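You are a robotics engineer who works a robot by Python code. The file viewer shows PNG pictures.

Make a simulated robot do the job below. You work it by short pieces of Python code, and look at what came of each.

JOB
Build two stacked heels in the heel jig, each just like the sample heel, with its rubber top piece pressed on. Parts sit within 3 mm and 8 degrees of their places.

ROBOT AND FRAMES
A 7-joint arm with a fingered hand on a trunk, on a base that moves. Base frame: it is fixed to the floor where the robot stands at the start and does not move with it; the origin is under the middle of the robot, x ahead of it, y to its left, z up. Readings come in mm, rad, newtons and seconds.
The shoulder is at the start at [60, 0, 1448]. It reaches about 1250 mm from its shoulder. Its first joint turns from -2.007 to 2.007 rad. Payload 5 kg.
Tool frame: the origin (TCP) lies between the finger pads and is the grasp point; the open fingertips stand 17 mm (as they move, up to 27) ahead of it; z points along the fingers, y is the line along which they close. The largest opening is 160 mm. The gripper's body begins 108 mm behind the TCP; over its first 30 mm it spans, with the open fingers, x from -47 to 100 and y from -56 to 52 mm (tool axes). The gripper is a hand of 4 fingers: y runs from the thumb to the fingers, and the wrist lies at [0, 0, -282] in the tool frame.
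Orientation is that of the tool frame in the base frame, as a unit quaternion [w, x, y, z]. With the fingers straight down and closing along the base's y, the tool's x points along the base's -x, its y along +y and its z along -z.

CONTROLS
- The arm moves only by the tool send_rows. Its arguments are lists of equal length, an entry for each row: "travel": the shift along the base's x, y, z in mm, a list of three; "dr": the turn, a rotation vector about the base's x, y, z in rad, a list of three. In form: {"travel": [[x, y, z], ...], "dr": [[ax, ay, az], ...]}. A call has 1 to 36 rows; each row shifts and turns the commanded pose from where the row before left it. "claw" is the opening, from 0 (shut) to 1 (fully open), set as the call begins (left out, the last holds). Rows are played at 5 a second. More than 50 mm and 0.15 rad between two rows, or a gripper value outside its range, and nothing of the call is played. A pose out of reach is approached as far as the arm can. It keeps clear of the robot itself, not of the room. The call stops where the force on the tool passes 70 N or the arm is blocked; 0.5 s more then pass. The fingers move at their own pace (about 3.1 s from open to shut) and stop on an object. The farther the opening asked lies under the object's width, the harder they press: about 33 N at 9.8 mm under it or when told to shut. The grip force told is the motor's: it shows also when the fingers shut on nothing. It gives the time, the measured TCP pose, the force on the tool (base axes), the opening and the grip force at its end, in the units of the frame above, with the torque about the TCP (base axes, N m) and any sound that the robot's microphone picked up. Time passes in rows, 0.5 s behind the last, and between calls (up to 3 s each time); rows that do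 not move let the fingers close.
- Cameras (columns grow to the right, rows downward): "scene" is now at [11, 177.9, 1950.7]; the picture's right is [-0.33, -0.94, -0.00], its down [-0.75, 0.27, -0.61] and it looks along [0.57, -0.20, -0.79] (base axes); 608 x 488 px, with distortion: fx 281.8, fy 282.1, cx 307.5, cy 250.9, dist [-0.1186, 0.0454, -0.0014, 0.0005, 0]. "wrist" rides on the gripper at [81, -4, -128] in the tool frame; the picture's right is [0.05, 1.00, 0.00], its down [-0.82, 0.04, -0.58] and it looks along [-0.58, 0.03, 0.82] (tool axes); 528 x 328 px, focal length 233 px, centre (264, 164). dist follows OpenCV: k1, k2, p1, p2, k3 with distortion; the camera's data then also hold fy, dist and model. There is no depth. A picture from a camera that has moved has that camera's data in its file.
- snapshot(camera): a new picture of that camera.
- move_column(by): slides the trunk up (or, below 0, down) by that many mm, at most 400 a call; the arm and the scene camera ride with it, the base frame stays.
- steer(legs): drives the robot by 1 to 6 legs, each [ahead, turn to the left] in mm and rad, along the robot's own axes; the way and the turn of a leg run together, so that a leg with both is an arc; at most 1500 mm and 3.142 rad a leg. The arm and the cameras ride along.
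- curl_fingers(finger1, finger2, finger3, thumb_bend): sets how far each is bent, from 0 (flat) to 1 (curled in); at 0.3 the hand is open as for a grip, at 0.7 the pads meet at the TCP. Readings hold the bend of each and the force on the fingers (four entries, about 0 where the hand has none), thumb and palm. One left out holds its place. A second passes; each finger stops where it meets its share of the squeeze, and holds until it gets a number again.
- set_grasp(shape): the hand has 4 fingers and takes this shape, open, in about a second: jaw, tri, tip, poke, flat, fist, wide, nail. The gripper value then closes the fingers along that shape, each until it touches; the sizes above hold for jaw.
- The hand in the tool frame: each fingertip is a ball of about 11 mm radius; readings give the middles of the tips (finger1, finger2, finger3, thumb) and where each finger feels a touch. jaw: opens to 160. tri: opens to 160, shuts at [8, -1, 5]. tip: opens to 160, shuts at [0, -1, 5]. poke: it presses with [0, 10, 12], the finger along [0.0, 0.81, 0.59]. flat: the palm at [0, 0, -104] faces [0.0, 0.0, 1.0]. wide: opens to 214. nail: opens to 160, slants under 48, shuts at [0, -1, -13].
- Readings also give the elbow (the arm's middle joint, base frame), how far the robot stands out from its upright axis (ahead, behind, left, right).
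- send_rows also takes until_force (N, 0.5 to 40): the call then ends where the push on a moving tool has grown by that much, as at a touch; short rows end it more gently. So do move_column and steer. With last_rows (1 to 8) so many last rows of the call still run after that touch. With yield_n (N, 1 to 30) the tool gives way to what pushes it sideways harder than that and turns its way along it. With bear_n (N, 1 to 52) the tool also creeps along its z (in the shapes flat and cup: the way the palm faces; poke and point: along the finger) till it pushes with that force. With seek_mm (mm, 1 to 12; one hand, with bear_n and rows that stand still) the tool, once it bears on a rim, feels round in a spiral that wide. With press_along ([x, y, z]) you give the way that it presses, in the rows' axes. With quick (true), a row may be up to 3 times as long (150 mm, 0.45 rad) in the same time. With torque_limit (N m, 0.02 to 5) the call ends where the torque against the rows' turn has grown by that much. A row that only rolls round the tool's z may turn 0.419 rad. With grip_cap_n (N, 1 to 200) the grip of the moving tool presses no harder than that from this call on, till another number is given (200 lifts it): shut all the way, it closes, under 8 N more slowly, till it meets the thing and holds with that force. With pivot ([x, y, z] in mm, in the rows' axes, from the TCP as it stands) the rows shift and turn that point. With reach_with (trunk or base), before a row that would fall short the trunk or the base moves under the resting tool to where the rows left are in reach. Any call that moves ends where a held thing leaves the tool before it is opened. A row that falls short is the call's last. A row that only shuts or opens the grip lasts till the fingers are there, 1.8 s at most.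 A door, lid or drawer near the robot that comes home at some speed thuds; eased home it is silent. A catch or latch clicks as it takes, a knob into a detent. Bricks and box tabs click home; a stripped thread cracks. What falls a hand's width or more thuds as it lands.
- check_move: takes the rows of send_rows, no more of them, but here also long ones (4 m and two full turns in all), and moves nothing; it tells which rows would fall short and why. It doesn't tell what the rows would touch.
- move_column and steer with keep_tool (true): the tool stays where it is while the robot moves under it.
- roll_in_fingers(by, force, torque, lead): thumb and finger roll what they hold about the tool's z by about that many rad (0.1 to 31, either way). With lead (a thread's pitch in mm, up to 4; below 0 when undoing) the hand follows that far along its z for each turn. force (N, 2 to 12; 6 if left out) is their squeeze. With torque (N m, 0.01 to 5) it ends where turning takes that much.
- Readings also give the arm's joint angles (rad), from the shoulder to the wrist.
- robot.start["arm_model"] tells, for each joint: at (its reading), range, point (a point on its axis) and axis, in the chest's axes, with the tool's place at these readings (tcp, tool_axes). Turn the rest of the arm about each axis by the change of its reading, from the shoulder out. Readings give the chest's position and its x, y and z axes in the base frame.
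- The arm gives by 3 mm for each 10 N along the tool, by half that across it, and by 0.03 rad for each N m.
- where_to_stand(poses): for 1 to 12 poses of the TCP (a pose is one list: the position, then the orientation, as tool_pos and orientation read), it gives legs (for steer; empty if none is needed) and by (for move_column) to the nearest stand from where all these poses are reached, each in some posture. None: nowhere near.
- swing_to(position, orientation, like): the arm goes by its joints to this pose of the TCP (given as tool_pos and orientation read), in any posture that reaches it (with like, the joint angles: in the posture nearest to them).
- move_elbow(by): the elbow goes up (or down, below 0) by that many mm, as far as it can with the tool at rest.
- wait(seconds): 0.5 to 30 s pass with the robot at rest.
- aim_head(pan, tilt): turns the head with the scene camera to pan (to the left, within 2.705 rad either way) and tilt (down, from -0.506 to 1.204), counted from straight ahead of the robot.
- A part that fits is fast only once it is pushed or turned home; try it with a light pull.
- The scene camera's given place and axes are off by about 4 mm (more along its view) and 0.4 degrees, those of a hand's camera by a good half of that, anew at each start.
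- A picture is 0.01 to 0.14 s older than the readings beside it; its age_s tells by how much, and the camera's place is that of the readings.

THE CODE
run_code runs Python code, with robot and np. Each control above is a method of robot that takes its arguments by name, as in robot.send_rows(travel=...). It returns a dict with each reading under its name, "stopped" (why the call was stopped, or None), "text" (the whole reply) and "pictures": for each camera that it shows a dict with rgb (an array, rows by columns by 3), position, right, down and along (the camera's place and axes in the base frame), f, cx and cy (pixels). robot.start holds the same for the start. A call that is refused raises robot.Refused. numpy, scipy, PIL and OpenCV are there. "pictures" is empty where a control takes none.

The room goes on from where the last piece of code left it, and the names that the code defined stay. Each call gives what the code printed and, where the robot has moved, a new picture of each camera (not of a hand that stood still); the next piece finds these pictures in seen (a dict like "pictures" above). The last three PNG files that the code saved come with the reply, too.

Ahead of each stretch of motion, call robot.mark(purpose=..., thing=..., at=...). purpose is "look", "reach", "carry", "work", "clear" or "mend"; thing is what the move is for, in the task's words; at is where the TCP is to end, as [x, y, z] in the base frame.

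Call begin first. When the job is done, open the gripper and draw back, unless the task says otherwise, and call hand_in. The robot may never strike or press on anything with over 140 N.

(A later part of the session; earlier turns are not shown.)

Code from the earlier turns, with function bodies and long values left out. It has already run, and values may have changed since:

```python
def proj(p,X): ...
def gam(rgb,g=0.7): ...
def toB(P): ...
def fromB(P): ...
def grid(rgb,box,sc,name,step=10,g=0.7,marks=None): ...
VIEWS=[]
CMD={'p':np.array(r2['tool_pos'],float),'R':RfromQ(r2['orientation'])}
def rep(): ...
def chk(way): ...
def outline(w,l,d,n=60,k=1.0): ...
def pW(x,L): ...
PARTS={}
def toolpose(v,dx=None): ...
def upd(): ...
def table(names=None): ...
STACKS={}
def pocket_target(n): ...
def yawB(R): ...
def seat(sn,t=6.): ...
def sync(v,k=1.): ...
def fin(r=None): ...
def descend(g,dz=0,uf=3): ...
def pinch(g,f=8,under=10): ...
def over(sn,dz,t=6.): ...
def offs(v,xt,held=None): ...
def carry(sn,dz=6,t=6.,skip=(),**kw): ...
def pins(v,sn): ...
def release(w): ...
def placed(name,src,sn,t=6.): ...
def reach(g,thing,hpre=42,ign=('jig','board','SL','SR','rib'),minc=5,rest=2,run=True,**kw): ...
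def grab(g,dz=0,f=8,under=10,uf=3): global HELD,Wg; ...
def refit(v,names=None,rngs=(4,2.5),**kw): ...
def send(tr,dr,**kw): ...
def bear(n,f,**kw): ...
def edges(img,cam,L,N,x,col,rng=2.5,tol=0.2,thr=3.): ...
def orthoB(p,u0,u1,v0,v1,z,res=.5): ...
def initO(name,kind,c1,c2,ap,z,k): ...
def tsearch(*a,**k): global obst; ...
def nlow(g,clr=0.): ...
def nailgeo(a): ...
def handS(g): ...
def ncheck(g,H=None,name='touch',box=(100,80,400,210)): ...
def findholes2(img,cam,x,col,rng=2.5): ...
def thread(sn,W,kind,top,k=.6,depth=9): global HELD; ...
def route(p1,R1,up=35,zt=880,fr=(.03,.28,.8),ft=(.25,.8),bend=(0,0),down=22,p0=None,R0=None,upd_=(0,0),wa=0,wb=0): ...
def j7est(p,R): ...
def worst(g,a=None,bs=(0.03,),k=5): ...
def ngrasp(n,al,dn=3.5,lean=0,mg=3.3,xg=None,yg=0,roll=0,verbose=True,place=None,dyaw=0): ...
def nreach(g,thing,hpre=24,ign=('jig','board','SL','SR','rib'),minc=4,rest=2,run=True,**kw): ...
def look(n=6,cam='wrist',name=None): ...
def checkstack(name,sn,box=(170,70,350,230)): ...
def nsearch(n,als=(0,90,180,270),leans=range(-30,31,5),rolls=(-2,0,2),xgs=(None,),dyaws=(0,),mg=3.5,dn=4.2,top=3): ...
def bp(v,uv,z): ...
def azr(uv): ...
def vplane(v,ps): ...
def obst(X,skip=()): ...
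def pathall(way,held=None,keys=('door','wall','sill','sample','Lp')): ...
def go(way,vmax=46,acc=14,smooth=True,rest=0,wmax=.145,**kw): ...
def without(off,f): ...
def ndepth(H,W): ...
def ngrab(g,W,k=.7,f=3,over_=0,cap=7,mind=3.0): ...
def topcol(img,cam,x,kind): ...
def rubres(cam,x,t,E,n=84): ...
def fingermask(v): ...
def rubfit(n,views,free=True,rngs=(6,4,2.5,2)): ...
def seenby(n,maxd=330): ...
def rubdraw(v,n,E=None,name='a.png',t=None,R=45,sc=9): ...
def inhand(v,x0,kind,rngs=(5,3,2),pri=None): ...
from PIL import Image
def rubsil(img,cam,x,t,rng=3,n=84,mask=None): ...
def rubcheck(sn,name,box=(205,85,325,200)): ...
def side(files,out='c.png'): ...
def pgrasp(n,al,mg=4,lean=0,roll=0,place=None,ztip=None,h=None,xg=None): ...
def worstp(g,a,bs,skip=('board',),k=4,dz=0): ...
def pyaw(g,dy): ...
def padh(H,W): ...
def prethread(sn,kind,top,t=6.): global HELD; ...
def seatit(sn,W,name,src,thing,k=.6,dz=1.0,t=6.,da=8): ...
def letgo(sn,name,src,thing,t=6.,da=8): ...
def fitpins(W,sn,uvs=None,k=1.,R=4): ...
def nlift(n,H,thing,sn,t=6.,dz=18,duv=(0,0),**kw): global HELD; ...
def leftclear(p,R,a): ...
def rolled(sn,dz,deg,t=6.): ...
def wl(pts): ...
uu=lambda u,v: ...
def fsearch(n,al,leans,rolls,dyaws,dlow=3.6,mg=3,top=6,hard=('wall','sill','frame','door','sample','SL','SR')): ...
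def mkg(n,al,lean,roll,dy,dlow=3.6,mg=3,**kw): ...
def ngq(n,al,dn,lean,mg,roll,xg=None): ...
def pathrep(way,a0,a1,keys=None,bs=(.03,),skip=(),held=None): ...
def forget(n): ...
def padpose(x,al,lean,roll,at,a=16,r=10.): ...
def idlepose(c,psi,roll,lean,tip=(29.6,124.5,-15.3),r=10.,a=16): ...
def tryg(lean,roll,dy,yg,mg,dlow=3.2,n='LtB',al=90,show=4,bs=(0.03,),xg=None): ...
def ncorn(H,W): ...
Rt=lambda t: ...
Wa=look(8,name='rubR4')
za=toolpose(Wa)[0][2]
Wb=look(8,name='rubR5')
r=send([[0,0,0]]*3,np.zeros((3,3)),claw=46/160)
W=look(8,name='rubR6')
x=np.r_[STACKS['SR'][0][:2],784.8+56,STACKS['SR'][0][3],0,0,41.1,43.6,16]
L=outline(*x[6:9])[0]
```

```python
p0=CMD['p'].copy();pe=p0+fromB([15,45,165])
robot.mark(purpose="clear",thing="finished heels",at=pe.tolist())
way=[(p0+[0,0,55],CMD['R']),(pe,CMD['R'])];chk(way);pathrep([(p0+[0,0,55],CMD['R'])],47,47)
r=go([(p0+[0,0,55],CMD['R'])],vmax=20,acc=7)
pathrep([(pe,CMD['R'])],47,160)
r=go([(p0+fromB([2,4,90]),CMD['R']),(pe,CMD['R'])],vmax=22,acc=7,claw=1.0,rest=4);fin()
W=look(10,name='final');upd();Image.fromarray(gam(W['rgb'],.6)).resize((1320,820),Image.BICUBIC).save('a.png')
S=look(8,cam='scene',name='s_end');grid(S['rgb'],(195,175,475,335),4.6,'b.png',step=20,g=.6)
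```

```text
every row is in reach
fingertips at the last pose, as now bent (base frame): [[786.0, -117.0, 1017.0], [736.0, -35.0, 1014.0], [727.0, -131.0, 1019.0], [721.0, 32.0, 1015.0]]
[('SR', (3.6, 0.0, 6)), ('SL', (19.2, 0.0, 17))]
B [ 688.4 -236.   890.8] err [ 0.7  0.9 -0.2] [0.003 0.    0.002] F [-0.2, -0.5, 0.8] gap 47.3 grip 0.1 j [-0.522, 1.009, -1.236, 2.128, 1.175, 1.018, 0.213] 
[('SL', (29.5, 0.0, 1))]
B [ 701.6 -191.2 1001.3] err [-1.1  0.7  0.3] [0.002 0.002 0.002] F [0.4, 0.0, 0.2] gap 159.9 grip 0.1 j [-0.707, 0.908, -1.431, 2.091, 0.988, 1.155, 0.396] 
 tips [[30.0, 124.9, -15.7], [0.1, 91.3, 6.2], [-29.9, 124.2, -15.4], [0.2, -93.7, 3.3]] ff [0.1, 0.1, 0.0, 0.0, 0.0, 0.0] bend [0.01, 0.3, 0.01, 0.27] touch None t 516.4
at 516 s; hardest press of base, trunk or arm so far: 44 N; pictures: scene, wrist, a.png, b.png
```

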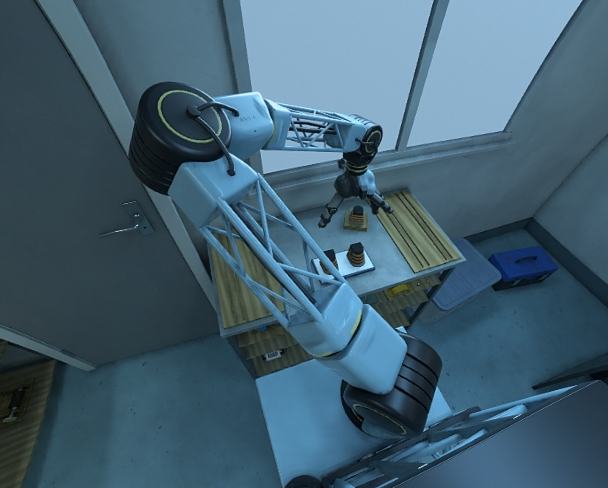

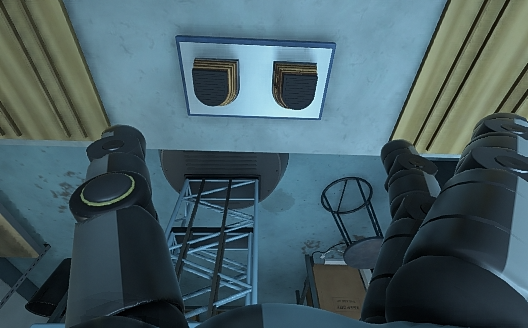

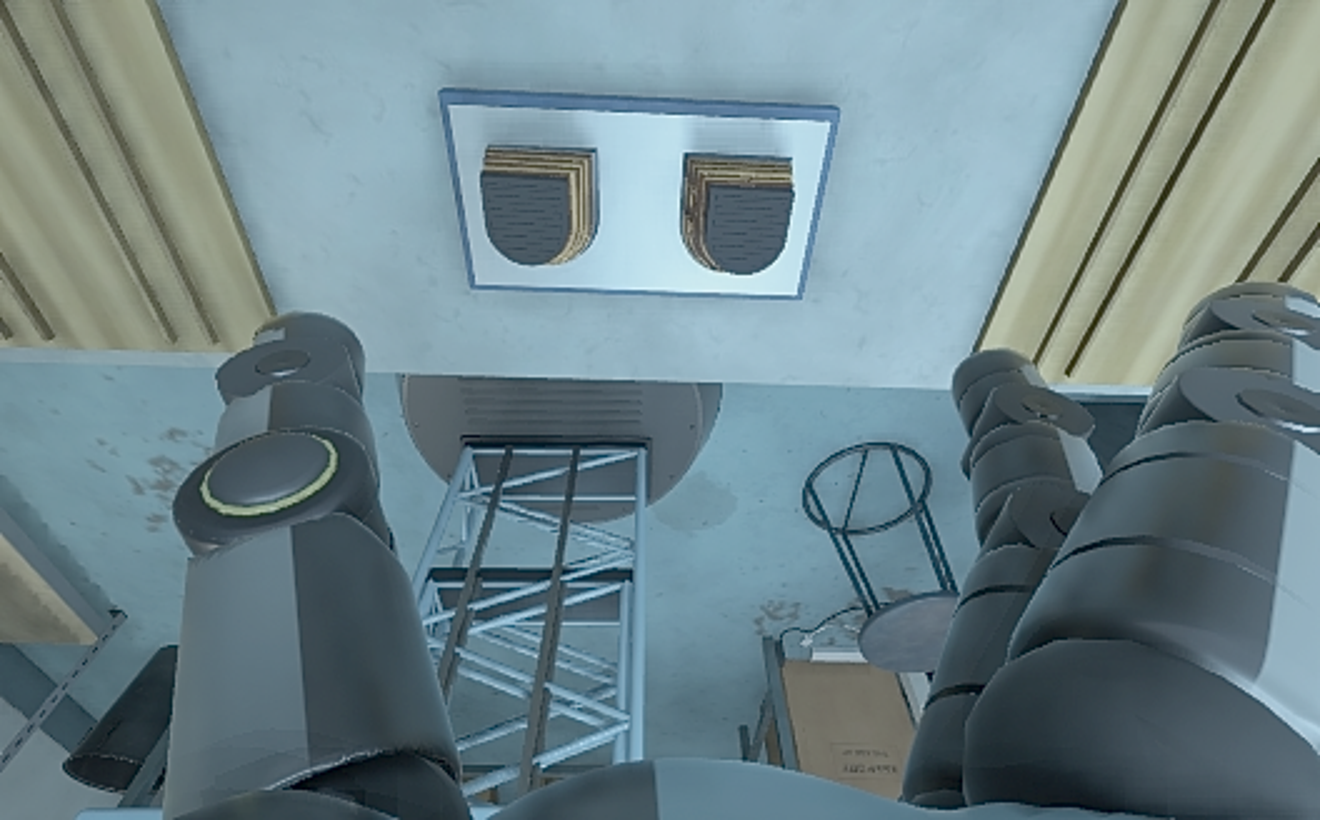

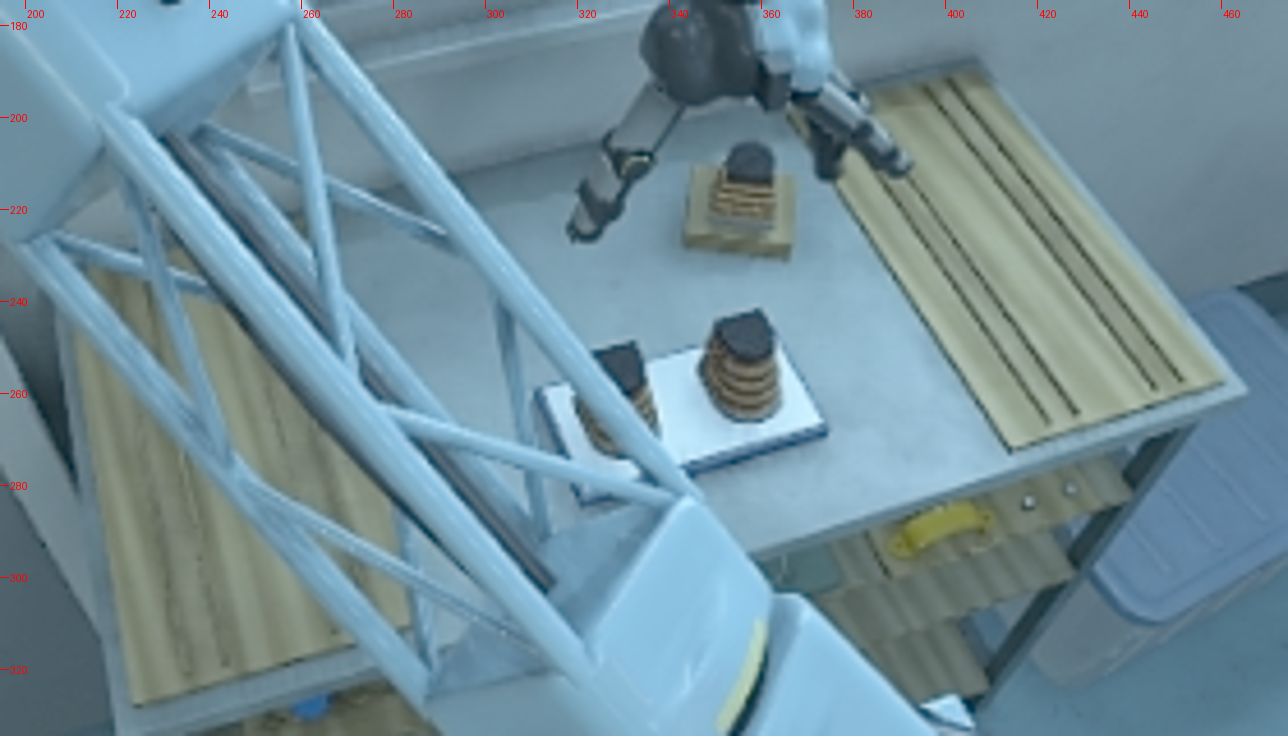

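```python
refit(W,names=['J'],rngs=(4,2.5));table(['JL','JR'])
W6=[v for v in VIEWS if v['name']=='rubR6'][-1]
for sn,pk in(('SL','JL'),('SR','JR')):
    xs=STACKS[sn][0];xp=PARTS[pk]['x']
    print(sn,'stack vs pocket',toB(xs[:3]-xp[:3])[:2].round(1),'yaw',np.degrees(xs[3]-xp[3]).round(1),'pocket wld',xp[6:].round(1))
ms=[]
for sn in('SL','SR'):
    xs=STACKS[sn][0];x=np.r_[xs[:2],784.8+56,xs[3],0,0,41.1,43.6,16];ms.append(proj(W['cam'],pW(x,outline(*x[6:9])[0])))
grid(W['rgb'],(170,30,345,125),7,'a.png',step=20,marks=ms,g=.55)
vt=[v for v in VIEWS if v['name']=='thr'];vs=min(vt,key=lambda v:np.linalg.norm(toB(v['p0'])-[677.4,-240.5,846.6]))
grid(vs['rgb'],(0,0,140,125),4.5,'l.png',step=50,g=.6);grid(W6['rgb'],(30,70,330,200),4.3,'r.png',step=50,g=.55);side(['l.png','r.png'],'b.png')
```

```text
{'J': (73, 0, 0.31)} HE [ 1.6584 -1.4684 -1.6492  0.0005  0.0019  0.0015  0.0808]
JL   [ 694.8 -127.1  778.7] yaw -1.7 tilt rx,ry [-0.  0.] wld [61.8 68.8 16. ] sd [0.18 0.07] [0.1 0.1]
JR   [ 691.5 -236.8  778.7] yaw -1.7 tilt rx,ry [-0. -0.] wld [61.8 68.8 16. ] sd [0.17 0.07] [0. 0.]
SL stack vs pocket [-0.8  0.3] yaw -0.9 pocket wld [61.8 68.8 16. ]
SR stack vs pocket [-1.4 -0.5] yaw -0.4 pocket wld [61.8 68.8 16. ]
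at 516 s; hardest press of base, trunk or arm so far: 44 N; pictures: a.png, b.png
```

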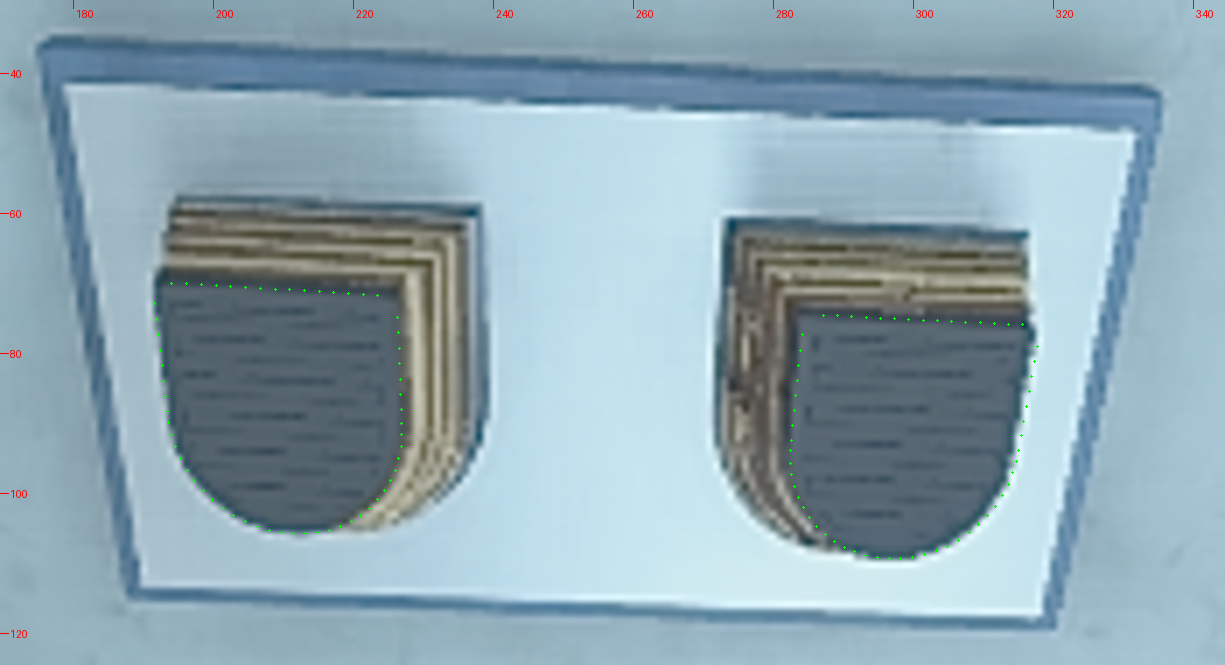

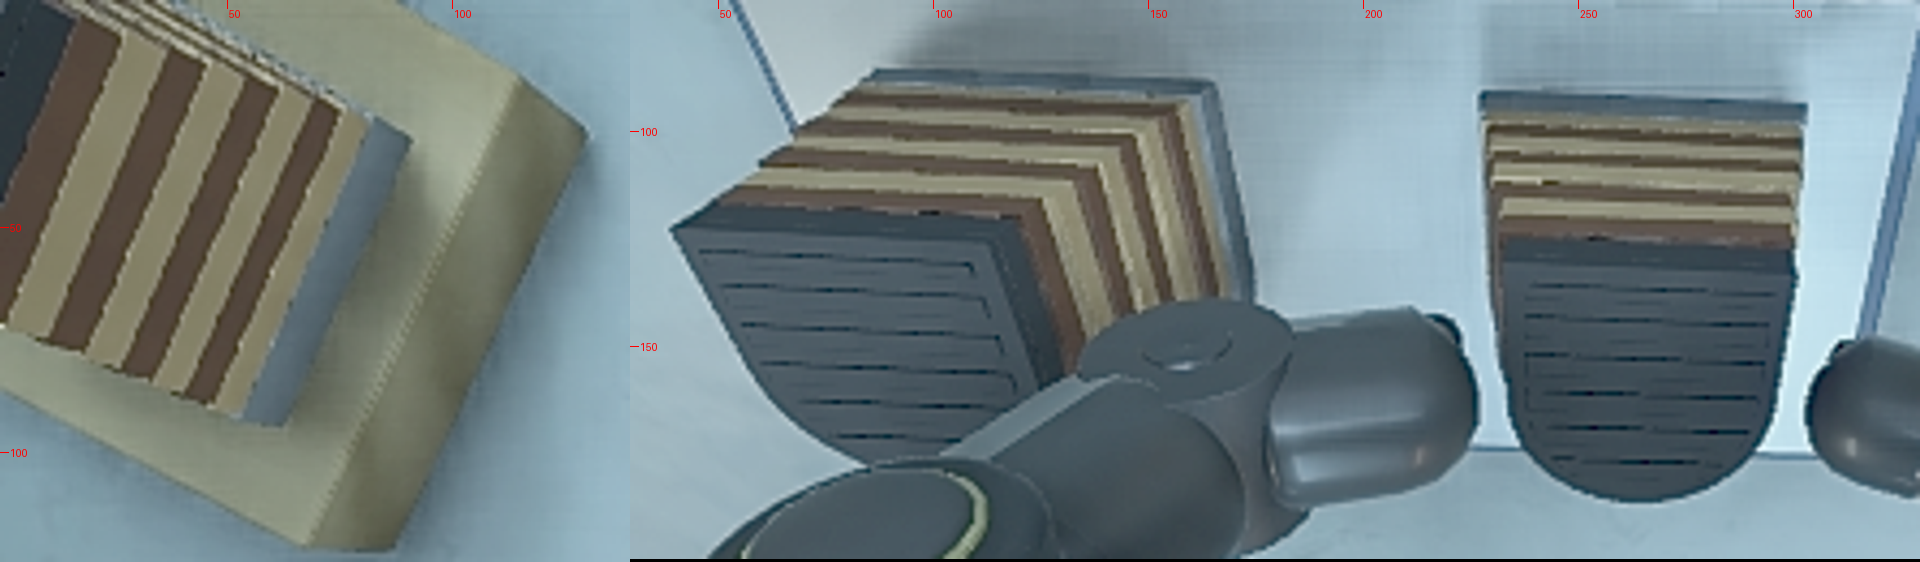

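Request:
hand_in()

```text
Handed in.
```

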